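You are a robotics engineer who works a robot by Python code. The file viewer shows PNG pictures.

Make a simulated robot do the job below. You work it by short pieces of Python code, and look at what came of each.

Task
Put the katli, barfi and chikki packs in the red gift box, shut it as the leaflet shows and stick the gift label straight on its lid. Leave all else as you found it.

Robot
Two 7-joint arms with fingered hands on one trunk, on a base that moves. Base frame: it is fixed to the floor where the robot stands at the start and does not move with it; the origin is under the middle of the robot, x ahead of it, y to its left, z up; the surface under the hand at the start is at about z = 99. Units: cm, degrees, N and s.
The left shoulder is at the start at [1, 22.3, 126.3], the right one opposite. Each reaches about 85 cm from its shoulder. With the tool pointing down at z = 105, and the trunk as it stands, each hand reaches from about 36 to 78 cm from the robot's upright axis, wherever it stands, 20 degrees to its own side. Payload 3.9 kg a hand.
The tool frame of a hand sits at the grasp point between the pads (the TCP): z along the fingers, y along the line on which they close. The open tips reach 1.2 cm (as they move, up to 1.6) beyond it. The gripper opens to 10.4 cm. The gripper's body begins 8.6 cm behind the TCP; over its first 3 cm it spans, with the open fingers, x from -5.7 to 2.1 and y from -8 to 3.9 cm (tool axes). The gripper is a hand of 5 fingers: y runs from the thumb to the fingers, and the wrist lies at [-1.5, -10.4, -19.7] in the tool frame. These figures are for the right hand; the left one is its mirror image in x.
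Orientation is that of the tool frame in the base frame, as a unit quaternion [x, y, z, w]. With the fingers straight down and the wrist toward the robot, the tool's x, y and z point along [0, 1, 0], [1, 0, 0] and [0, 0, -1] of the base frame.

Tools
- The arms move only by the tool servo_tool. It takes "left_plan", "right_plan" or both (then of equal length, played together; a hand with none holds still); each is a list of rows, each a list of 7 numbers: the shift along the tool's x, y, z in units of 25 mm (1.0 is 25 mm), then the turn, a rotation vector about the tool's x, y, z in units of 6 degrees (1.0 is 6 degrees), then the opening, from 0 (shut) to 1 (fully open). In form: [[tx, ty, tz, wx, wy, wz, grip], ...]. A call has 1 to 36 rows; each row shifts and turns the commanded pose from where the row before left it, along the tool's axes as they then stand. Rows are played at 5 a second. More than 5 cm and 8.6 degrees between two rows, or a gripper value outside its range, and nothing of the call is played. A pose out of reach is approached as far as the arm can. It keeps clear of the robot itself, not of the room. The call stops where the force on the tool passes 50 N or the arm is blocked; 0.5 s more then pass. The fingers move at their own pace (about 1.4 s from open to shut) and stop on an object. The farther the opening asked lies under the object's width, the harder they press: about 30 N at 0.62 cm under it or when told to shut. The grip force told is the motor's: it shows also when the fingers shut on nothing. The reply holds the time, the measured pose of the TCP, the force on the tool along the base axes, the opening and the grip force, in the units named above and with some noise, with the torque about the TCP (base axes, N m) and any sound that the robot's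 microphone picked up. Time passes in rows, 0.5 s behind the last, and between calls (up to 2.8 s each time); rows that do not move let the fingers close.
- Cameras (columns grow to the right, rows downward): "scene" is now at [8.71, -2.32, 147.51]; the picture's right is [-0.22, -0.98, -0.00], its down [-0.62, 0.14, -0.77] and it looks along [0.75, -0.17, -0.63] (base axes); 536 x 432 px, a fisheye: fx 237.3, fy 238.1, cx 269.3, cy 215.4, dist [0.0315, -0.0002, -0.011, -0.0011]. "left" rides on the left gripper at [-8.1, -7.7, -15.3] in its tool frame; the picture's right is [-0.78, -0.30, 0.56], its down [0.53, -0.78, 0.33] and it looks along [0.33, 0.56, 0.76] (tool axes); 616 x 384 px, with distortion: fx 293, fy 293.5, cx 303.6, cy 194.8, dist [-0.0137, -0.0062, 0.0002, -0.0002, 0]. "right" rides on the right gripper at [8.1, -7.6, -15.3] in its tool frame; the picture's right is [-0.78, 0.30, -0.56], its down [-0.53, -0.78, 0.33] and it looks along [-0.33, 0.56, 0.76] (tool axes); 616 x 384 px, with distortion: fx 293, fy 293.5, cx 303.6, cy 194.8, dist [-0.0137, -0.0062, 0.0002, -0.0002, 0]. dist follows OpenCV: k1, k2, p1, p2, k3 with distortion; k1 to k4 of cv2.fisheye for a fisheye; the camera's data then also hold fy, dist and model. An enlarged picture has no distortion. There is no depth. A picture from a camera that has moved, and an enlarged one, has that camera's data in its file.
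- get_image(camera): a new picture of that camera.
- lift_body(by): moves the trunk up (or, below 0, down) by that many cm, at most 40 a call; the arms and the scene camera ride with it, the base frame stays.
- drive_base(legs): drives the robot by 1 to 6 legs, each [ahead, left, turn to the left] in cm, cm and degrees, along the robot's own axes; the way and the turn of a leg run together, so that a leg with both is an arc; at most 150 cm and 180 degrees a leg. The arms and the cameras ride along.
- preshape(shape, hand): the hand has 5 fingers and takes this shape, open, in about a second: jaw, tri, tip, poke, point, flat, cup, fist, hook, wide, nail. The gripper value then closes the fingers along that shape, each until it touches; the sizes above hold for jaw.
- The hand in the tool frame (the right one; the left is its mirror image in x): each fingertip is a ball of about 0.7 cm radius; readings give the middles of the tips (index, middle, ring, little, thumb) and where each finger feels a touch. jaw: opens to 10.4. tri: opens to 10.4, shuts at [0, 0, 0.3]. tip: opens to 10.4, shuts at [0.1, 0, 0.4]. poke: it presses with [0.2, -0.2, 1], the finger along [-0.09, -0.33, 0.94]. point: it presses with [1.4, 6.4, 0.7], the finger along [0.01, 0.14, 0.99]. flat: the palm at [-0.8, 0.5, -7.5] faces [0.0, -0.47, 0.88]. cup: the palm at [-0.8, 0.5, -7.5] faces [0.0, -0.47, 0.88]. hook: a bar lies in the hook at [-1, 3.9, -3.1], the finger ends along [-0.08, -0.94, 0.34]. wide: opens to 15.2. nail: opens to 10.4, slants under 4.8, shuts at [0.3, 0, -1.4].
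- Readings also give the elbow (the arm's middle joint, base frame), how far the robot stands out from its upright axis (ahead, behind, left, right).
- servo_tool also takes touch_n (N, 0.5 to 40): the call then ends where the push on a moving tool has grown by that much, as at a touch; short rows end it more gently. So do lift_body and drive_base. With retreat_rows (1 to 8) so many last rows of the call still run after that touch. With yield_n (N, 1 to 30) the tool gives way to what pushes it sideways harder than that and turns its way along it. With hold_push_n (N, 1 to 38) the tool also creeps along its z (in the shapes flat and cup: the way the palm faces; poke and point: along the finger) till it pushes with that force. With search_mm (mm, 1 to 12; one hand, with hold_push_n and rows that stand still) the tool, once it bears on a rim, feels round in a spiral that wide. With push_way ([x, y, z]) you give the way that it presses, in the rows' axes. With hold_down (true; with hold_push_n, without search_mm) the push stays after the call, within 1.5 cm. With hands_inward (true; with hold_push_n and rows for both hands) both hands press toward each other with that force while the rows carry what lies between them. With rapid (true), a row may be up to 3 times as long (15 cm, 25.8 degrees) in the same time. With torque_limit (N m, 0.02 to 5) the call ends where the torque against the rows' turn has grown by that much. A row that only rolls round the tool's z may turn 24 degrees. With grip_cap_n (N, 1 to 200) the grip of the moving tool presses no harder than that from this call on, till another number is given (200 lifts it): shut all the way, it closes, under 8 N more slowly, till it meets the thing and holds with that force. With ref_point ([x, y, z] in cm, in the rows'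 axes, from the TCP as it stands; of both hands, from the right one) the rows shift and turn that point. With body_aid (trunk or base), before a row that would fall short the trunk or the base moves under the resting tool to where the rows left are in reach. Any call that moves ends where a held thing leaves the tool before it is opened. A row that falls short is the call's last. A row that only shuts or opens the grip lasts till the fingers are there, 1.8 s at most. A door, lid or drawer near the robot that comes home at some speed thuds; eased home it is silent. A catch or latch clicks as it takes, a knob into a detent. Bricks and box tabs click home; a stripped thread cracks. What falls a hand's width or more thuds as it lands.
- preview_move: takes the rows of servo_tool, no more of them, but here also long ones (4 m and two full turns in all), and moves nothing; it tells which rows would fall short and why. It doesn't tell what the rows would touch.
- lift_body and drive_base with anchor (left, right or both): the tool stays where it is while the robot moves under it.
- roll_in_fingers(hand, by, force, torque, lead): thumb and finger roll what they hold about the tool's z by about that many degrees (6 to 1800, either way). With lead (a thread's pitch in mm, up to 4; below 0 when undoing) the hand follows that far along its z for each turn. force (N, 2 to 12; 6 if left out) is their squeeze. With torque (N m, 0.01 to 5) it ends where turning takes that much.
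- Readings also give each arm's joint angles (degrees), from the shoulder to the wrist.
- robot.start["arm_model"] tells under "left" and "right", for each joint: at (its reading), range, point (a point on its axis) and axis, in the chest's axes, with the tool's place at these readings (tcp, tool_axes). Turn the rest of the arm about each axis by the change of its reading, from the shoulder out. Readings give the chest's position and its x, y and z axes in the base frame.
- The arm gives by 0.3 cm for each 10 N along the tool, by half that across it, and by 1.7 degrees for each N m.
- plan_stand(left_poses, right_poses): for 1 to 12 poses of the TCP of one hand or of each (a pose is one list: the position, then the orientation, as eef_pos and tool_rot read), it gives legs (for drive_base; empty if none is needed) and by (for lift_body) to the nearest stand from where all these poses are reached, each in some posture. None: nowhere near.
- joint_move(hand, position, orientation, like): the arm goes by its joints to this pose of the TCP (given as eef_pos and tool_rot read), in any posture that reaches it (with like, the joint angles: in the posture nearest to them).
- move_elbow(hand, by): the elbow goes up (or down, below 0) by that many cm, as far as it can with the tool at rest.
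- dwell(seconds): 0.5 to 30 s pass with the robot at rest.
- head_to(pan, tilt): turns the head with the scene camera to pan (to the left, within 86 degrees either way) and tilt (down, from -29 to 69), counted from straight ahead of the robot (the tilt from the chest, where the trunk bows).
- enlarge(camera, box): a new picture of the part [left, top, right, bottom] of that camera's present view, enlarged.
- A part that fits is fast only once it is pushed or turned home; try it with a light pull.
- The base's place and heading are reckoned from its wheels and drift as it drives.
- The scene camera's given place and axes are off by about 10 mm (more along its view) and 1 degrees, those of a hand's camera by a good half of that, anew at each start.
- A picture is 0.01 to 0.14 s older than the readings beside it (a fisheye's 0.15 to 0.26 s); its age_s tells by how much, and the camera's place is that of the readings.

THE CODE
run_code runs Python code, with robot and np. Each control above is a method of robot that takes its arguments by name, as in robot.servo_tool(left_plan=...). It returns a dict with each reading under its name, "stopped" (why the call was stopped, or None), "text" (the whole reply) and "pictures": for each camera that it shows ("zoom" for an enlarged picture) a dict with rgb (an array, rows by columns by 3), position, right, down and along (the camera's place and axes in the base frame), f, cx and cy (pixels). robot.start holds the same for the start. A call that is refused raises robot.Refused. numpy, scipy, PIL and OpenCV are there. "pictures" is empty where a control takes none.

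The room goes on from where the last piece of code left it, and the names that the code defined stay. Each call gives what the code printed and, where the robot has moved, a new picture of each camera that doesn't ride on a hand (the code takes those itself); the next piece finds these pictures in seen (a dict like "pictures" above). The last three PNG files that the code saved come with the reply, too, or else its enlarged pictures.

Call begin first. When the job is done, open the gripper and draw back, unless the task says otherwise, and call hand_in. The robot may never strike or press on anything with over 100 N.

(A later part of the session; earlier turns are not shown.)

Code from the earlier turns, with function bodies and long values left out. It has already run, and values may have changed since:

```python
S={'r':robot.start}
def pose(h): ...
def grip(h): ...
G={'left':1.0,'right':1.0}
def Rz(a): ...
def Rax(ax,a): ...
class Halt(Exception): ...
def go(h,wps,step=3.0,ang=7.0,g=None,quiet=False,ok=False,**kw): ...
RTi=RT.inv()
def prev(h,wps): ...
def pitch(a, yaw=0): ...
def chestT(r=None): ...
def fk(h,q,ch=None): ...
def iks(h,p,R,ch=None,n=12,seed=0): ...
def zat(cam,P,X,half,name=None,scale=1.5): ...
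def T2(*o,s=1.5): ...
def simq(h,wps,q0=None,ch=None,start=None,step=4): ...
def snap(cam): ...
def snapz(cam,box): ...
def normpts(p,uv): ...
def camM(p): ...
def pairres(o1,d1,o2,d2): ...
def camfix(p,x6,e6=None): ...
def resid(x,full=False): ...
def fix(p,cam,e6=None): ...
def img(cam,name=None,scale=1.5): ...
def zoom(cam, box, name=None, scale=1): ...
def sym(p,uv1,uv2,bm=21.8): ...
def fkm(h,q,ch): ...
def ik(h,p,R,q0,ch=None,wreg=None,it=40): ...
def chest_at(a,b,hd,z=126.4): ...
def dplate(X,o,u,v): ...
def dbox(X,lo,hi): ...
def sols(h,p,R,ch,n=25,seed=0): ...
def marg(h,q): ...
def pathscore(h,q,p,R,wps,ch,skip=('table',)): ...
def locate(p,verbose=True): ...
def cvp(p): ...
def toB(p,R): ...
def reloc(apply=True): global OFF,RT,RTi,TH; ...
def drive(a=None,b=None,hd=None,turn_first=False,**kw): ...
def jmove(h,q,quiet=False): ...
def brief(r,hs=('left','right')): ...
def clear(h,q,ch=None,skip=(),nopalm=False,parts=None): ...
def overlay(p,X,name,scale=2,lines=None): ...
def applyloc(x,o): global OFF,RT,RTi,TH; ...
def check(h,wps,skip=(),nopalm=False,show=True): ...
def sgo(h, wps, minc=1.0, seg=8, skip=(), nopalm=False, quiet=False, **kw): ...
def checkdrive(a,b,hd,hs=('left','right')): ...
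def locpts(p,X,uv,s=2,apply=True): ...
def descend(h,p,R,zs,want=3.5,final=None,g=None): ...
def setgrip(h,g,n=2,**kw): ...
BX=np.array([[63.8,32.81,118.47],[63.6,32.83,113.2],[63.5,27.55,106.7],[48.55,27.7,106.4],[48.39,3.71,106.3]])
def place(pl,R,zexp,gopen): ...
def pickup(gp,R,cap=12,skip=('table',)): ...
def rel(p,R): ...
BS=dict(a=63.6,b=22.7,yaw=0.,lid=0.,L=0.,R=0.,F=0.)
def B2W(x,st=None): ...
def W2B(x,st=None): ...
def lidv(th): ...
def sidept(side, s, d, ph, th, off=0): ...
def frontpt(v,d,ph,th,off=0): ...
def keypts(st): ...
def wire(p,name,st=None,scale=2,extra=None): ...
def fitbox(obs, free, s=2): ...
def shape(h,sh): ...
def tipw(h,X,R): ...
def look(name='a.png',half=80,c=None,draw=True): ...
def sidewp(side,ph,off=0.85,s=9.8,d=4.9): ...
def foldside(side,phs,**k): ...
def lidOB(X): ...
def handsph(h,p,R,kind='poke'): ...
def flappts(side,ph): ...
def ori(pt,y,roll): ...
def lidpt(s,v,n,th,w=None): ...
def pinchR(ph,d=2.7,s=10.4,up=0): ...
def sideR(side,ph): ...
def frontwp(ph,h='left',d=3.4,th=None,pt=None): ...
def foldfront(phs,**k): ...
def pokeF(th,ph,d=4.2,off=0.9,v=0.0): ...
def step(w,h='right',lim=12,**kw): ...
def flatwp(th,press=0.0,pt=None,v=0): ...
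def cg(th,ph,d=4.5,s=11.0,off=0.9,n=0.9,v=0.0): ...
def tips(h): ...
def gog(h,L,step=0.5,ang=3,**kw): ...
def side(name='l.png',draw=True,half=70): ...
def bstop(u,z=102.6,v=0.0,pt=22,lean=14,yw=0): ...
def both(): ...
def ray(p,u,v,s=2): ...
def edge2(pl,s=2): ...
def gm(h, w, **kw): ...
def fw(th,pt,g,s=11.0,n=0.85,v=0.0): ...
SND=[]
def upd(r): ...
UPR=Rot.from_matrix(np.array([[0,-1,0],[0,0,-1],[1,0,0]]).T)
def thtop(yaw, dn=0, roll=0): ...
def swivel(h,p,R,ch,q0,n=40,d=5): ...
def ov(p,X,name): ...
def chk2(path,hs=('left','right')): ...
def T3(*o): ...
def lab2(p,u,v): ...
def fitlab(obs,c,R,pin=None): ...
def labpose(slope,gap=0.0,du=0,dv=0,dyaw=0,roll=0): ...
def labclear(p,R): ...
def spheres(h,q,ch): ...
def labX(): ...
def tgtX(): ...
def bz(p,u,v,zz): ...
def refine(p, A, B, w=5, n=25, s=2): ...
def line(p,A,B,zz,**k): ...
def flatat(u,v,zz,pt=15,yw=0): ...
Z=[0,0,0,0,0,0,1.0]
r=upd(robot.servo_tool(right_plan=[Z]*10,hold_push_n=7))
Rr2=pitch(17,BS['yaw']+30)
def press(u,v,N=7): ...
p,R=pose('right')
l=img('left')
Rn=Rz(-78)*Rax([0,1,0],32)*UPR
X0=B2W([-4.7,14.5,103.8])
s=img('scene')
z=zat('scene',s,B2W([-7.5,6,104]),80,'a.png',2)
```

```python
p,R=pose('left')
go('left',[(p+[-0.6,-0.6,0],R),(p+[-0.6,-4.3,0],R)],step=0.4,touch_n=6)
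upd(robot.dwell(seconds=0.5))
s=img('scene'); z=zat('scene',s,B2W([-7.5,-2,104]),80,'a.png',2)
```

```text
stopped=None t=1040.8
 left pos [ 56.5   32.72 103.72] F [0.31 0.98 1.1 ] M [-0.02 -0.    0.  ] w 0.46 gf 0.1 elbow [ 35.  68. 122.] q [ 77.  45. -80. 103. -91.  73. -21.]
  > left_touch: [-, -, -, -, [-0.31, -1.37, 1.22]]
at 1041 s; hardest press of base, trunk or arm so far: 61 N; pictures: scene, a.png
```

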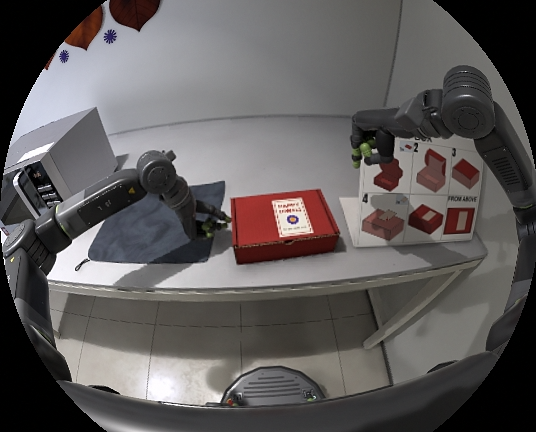

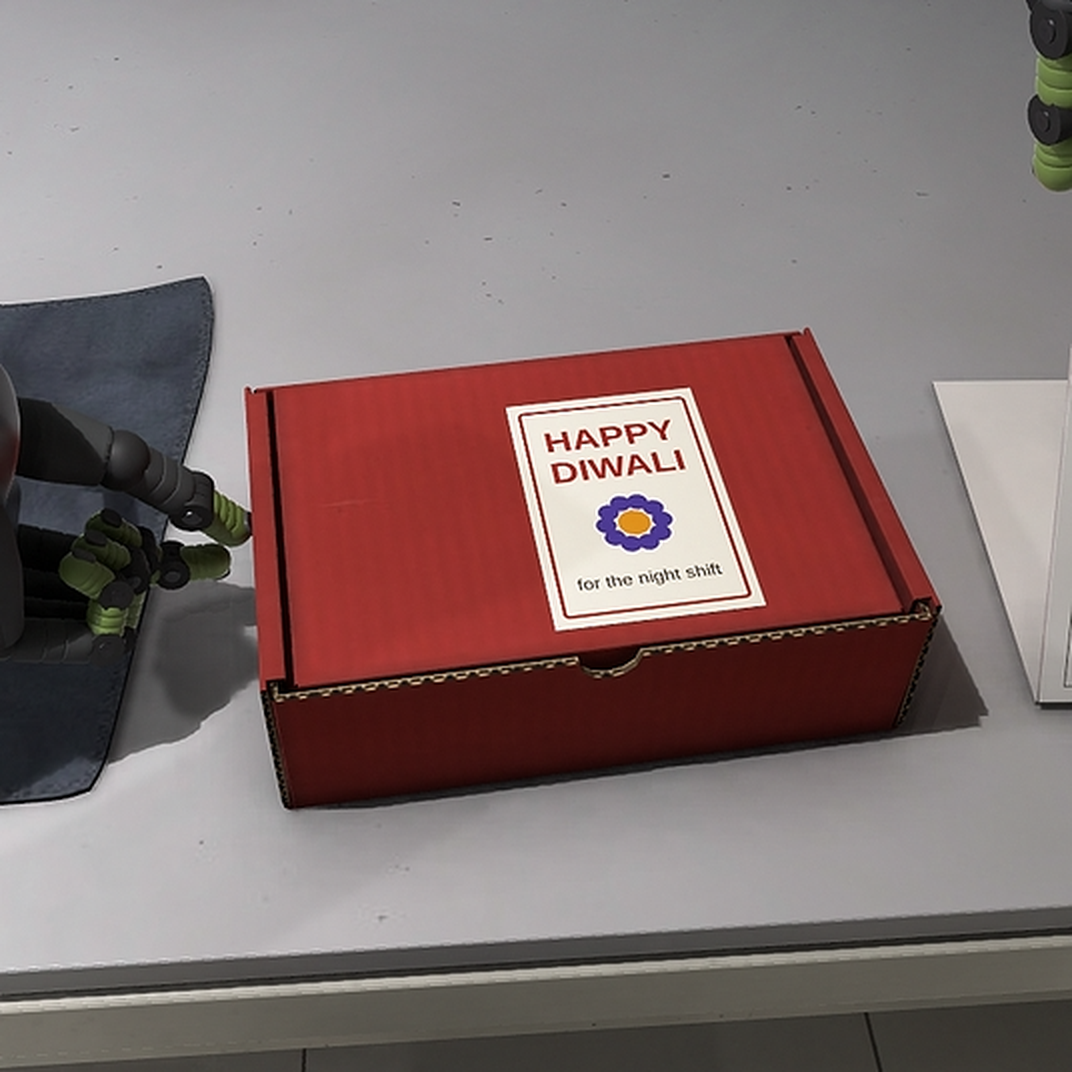

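```python
fitbox([(z,{'FLtop':(261,692),'FLbot':(288,808),'BRtop':(808,328),'FRtop':(942,608),'FRbot':(900,726),'BLtop':(247,388)})],['a','b','yaw'])
print('centre',B2W([-7.55,0,0]))
p,R=pose('left')
go('left',[(p+[0,0.8,0],R),(p+[2.0,0.8,0],R),(p+[2.2,-3.0,0],R)],step=0.4,touch_n=6)
p,R=pose('left')
go('left',[(p+[0,2.5,1],R)],step=0.8,quiet=True)
sgo('left',[(p+[-1,5,10],R),(p+[-12,14,17],R)],skip=('lid',),nopalm=True,quiet=True)
upd(robot.dwell(seconds=0.7))
s=img('scene'); z=zat('scene',s,B2W([-7.5,-3,104]),80,'a.png',2)
```

```text
{'a': 63.0, 'b': 19.3, 'yaw': 4.2, 'lid': 90, 'L': 90, 'R': 90, 'F': 90, 'w': 0.1} err cm [0.11 0.04 0.16 0.19 0.05 0.14]
centre [55.5  18.79  0.  ]
stopped=None t=1045.0
 left pos [ 58.64  29.75 103.77] F [0.12 1.86 0.2 ] M [0.04 0.03 0.  ] w 0.52 gf 0.0 elbow [ 37.  65. 122.] q [ 78.  38. -80.  96. -92.  74. -21.]
  > left_touch: [-, -, -, -, [0.56, -1.32, 1.13]]
at 1052 s; hardest press of base, trunk or arm so far: 61 N; pictures: scene, a.png
```

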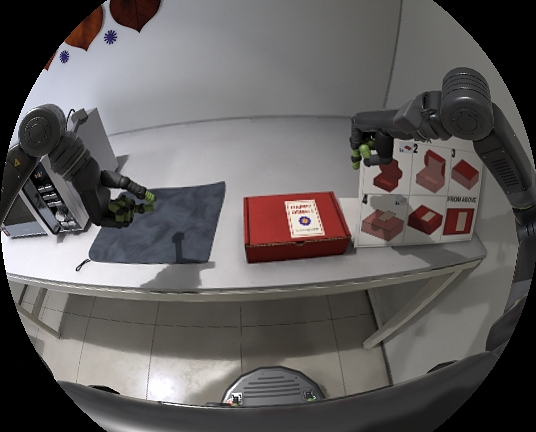

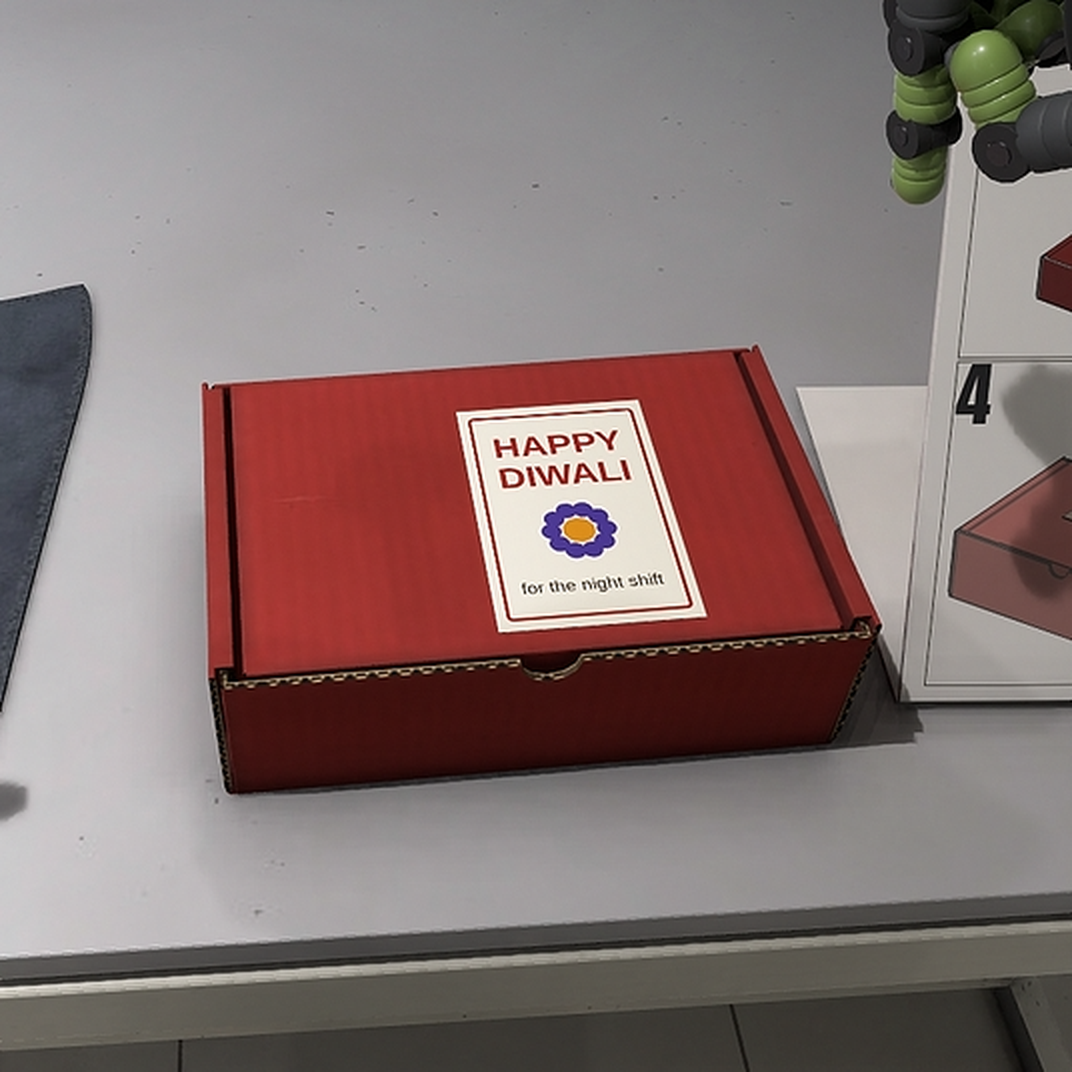

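```python
fitbox([(z,{'FLtop':(209,678),'FLbot':(229,793),'BRtop':(758,345),'FRtop':(882,625),'FRbot':(836,742),'BLtop':(203,384)})],['a','b','yaw'])
print('centre',B2W([-7.55,0,0]))
print('label left',line(z,(456,411),(499,632),106.7),'far',line(z,(456,411),(638,400),106.8),'front',line(z,(499,632),(707,617),106.5),'lid back',line(z,(240,383),(730,350),106.8))
checkdrive(-6,26,-0.8)
drive(-6,26,None)
shape('right','jaw'); shape('left','jaw')
upd(robot.head_to(pan=-6,tilt=36))
r=upd(robot.dwell(seconds=10)); brief(r)
s=img('scene','s.png',2); z=zat('scene',s,B2W([-7.5,0,104]),50,'a.png',2)
```

```text
{'a': 62.7, 'b': 16.0, 'yaw': 1.0, 'lid': 90, 'L': 90, 'R': 90, 'F': 90, 'w': 0.1} err cm [0.12 0.03 0.15 0.14 0.15 0.16]
centre [55.18 15.88  0.  ]
label left ([-8.91, 1.71], np.float64(-0.54), 0.006) far ([-2.89, -2.13], np.float64(-0.26), 0.012) front ([-14.3, -2.06], np.float64(-0.19), 0.012) lid back ([-0.12, 0.01], np.float64(-0.11), 0.012)
drive clearance [(19.9, 'table', 'tip'), (10.0, 'leaflet', 'poke6')]
drive None [-6.78 26.   -0.69]
stopped=None t=1065.8
 left pos [ 30.59  45.64 120.65] F [-1.08  0.28 -1.2 ] M [ 0.   -0.01 -0.05] w 9.80 gf 0.1 elbow [  9.  78. 129.] q [ 91.  68. -66. 119. -69.  92. -22.]
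 right pos [ 34.1    7.81 123.96] F [-0.12  0.08 -0.3 ] M [-0.    0.01  0.01] w 9.63 gf 0.1 elbow [ 12. -24. 127.] q [ 86.  59. -54. 127.  77. -82.  40.]
  > left_mean force: [-0.11, 0.05, -0.03]
  > right_mean force: [-0.05, -0.07, -0.03]
at 1067 s; hardest press of base, trunk or arm so far: 61 N; pictures: scene, s.png, a.png
```

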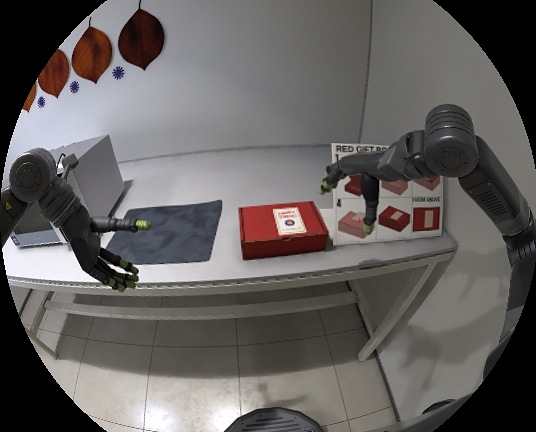

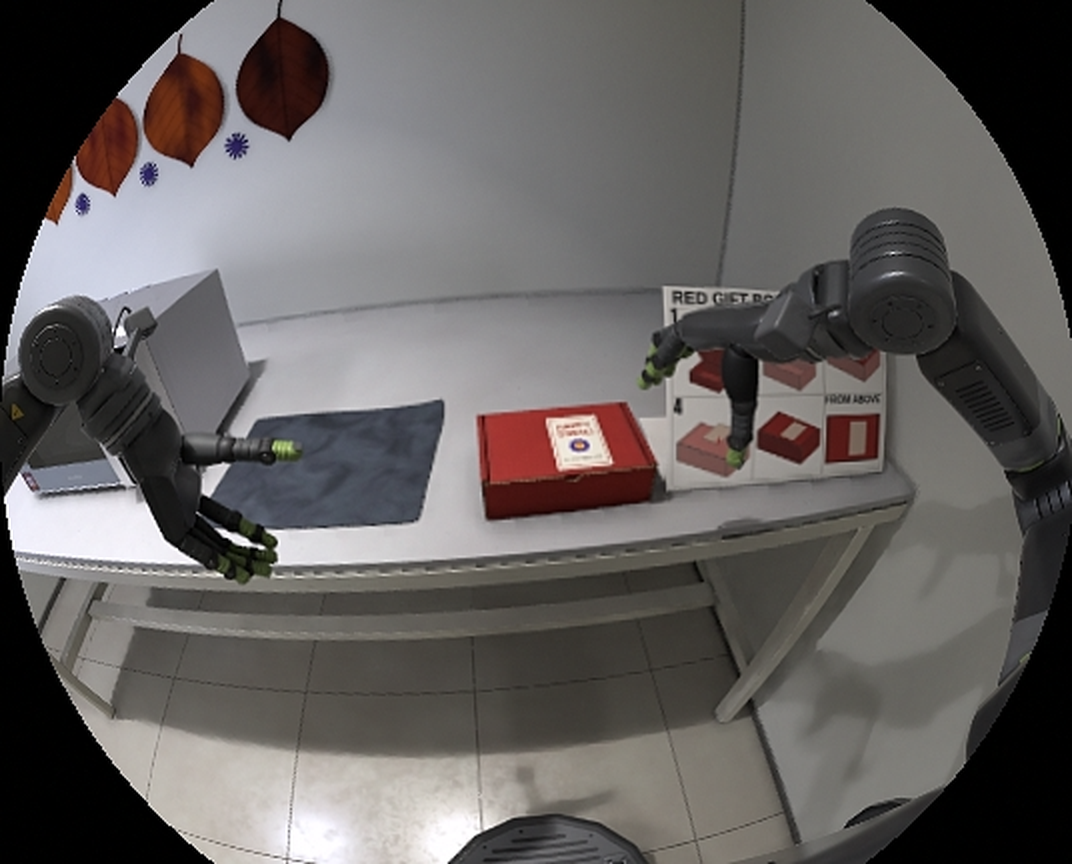

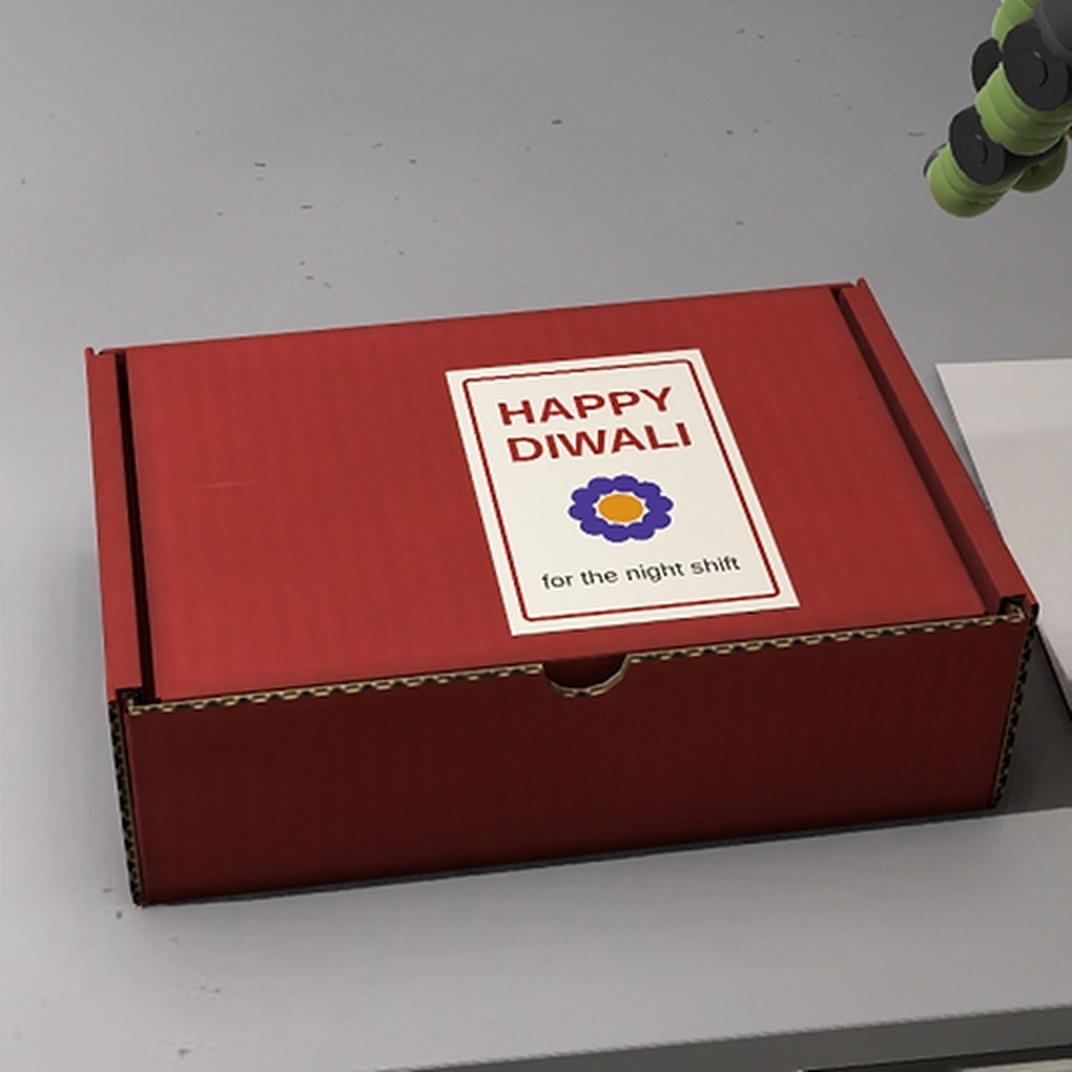

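Request:
hand_in()

```text
Handed in.
```

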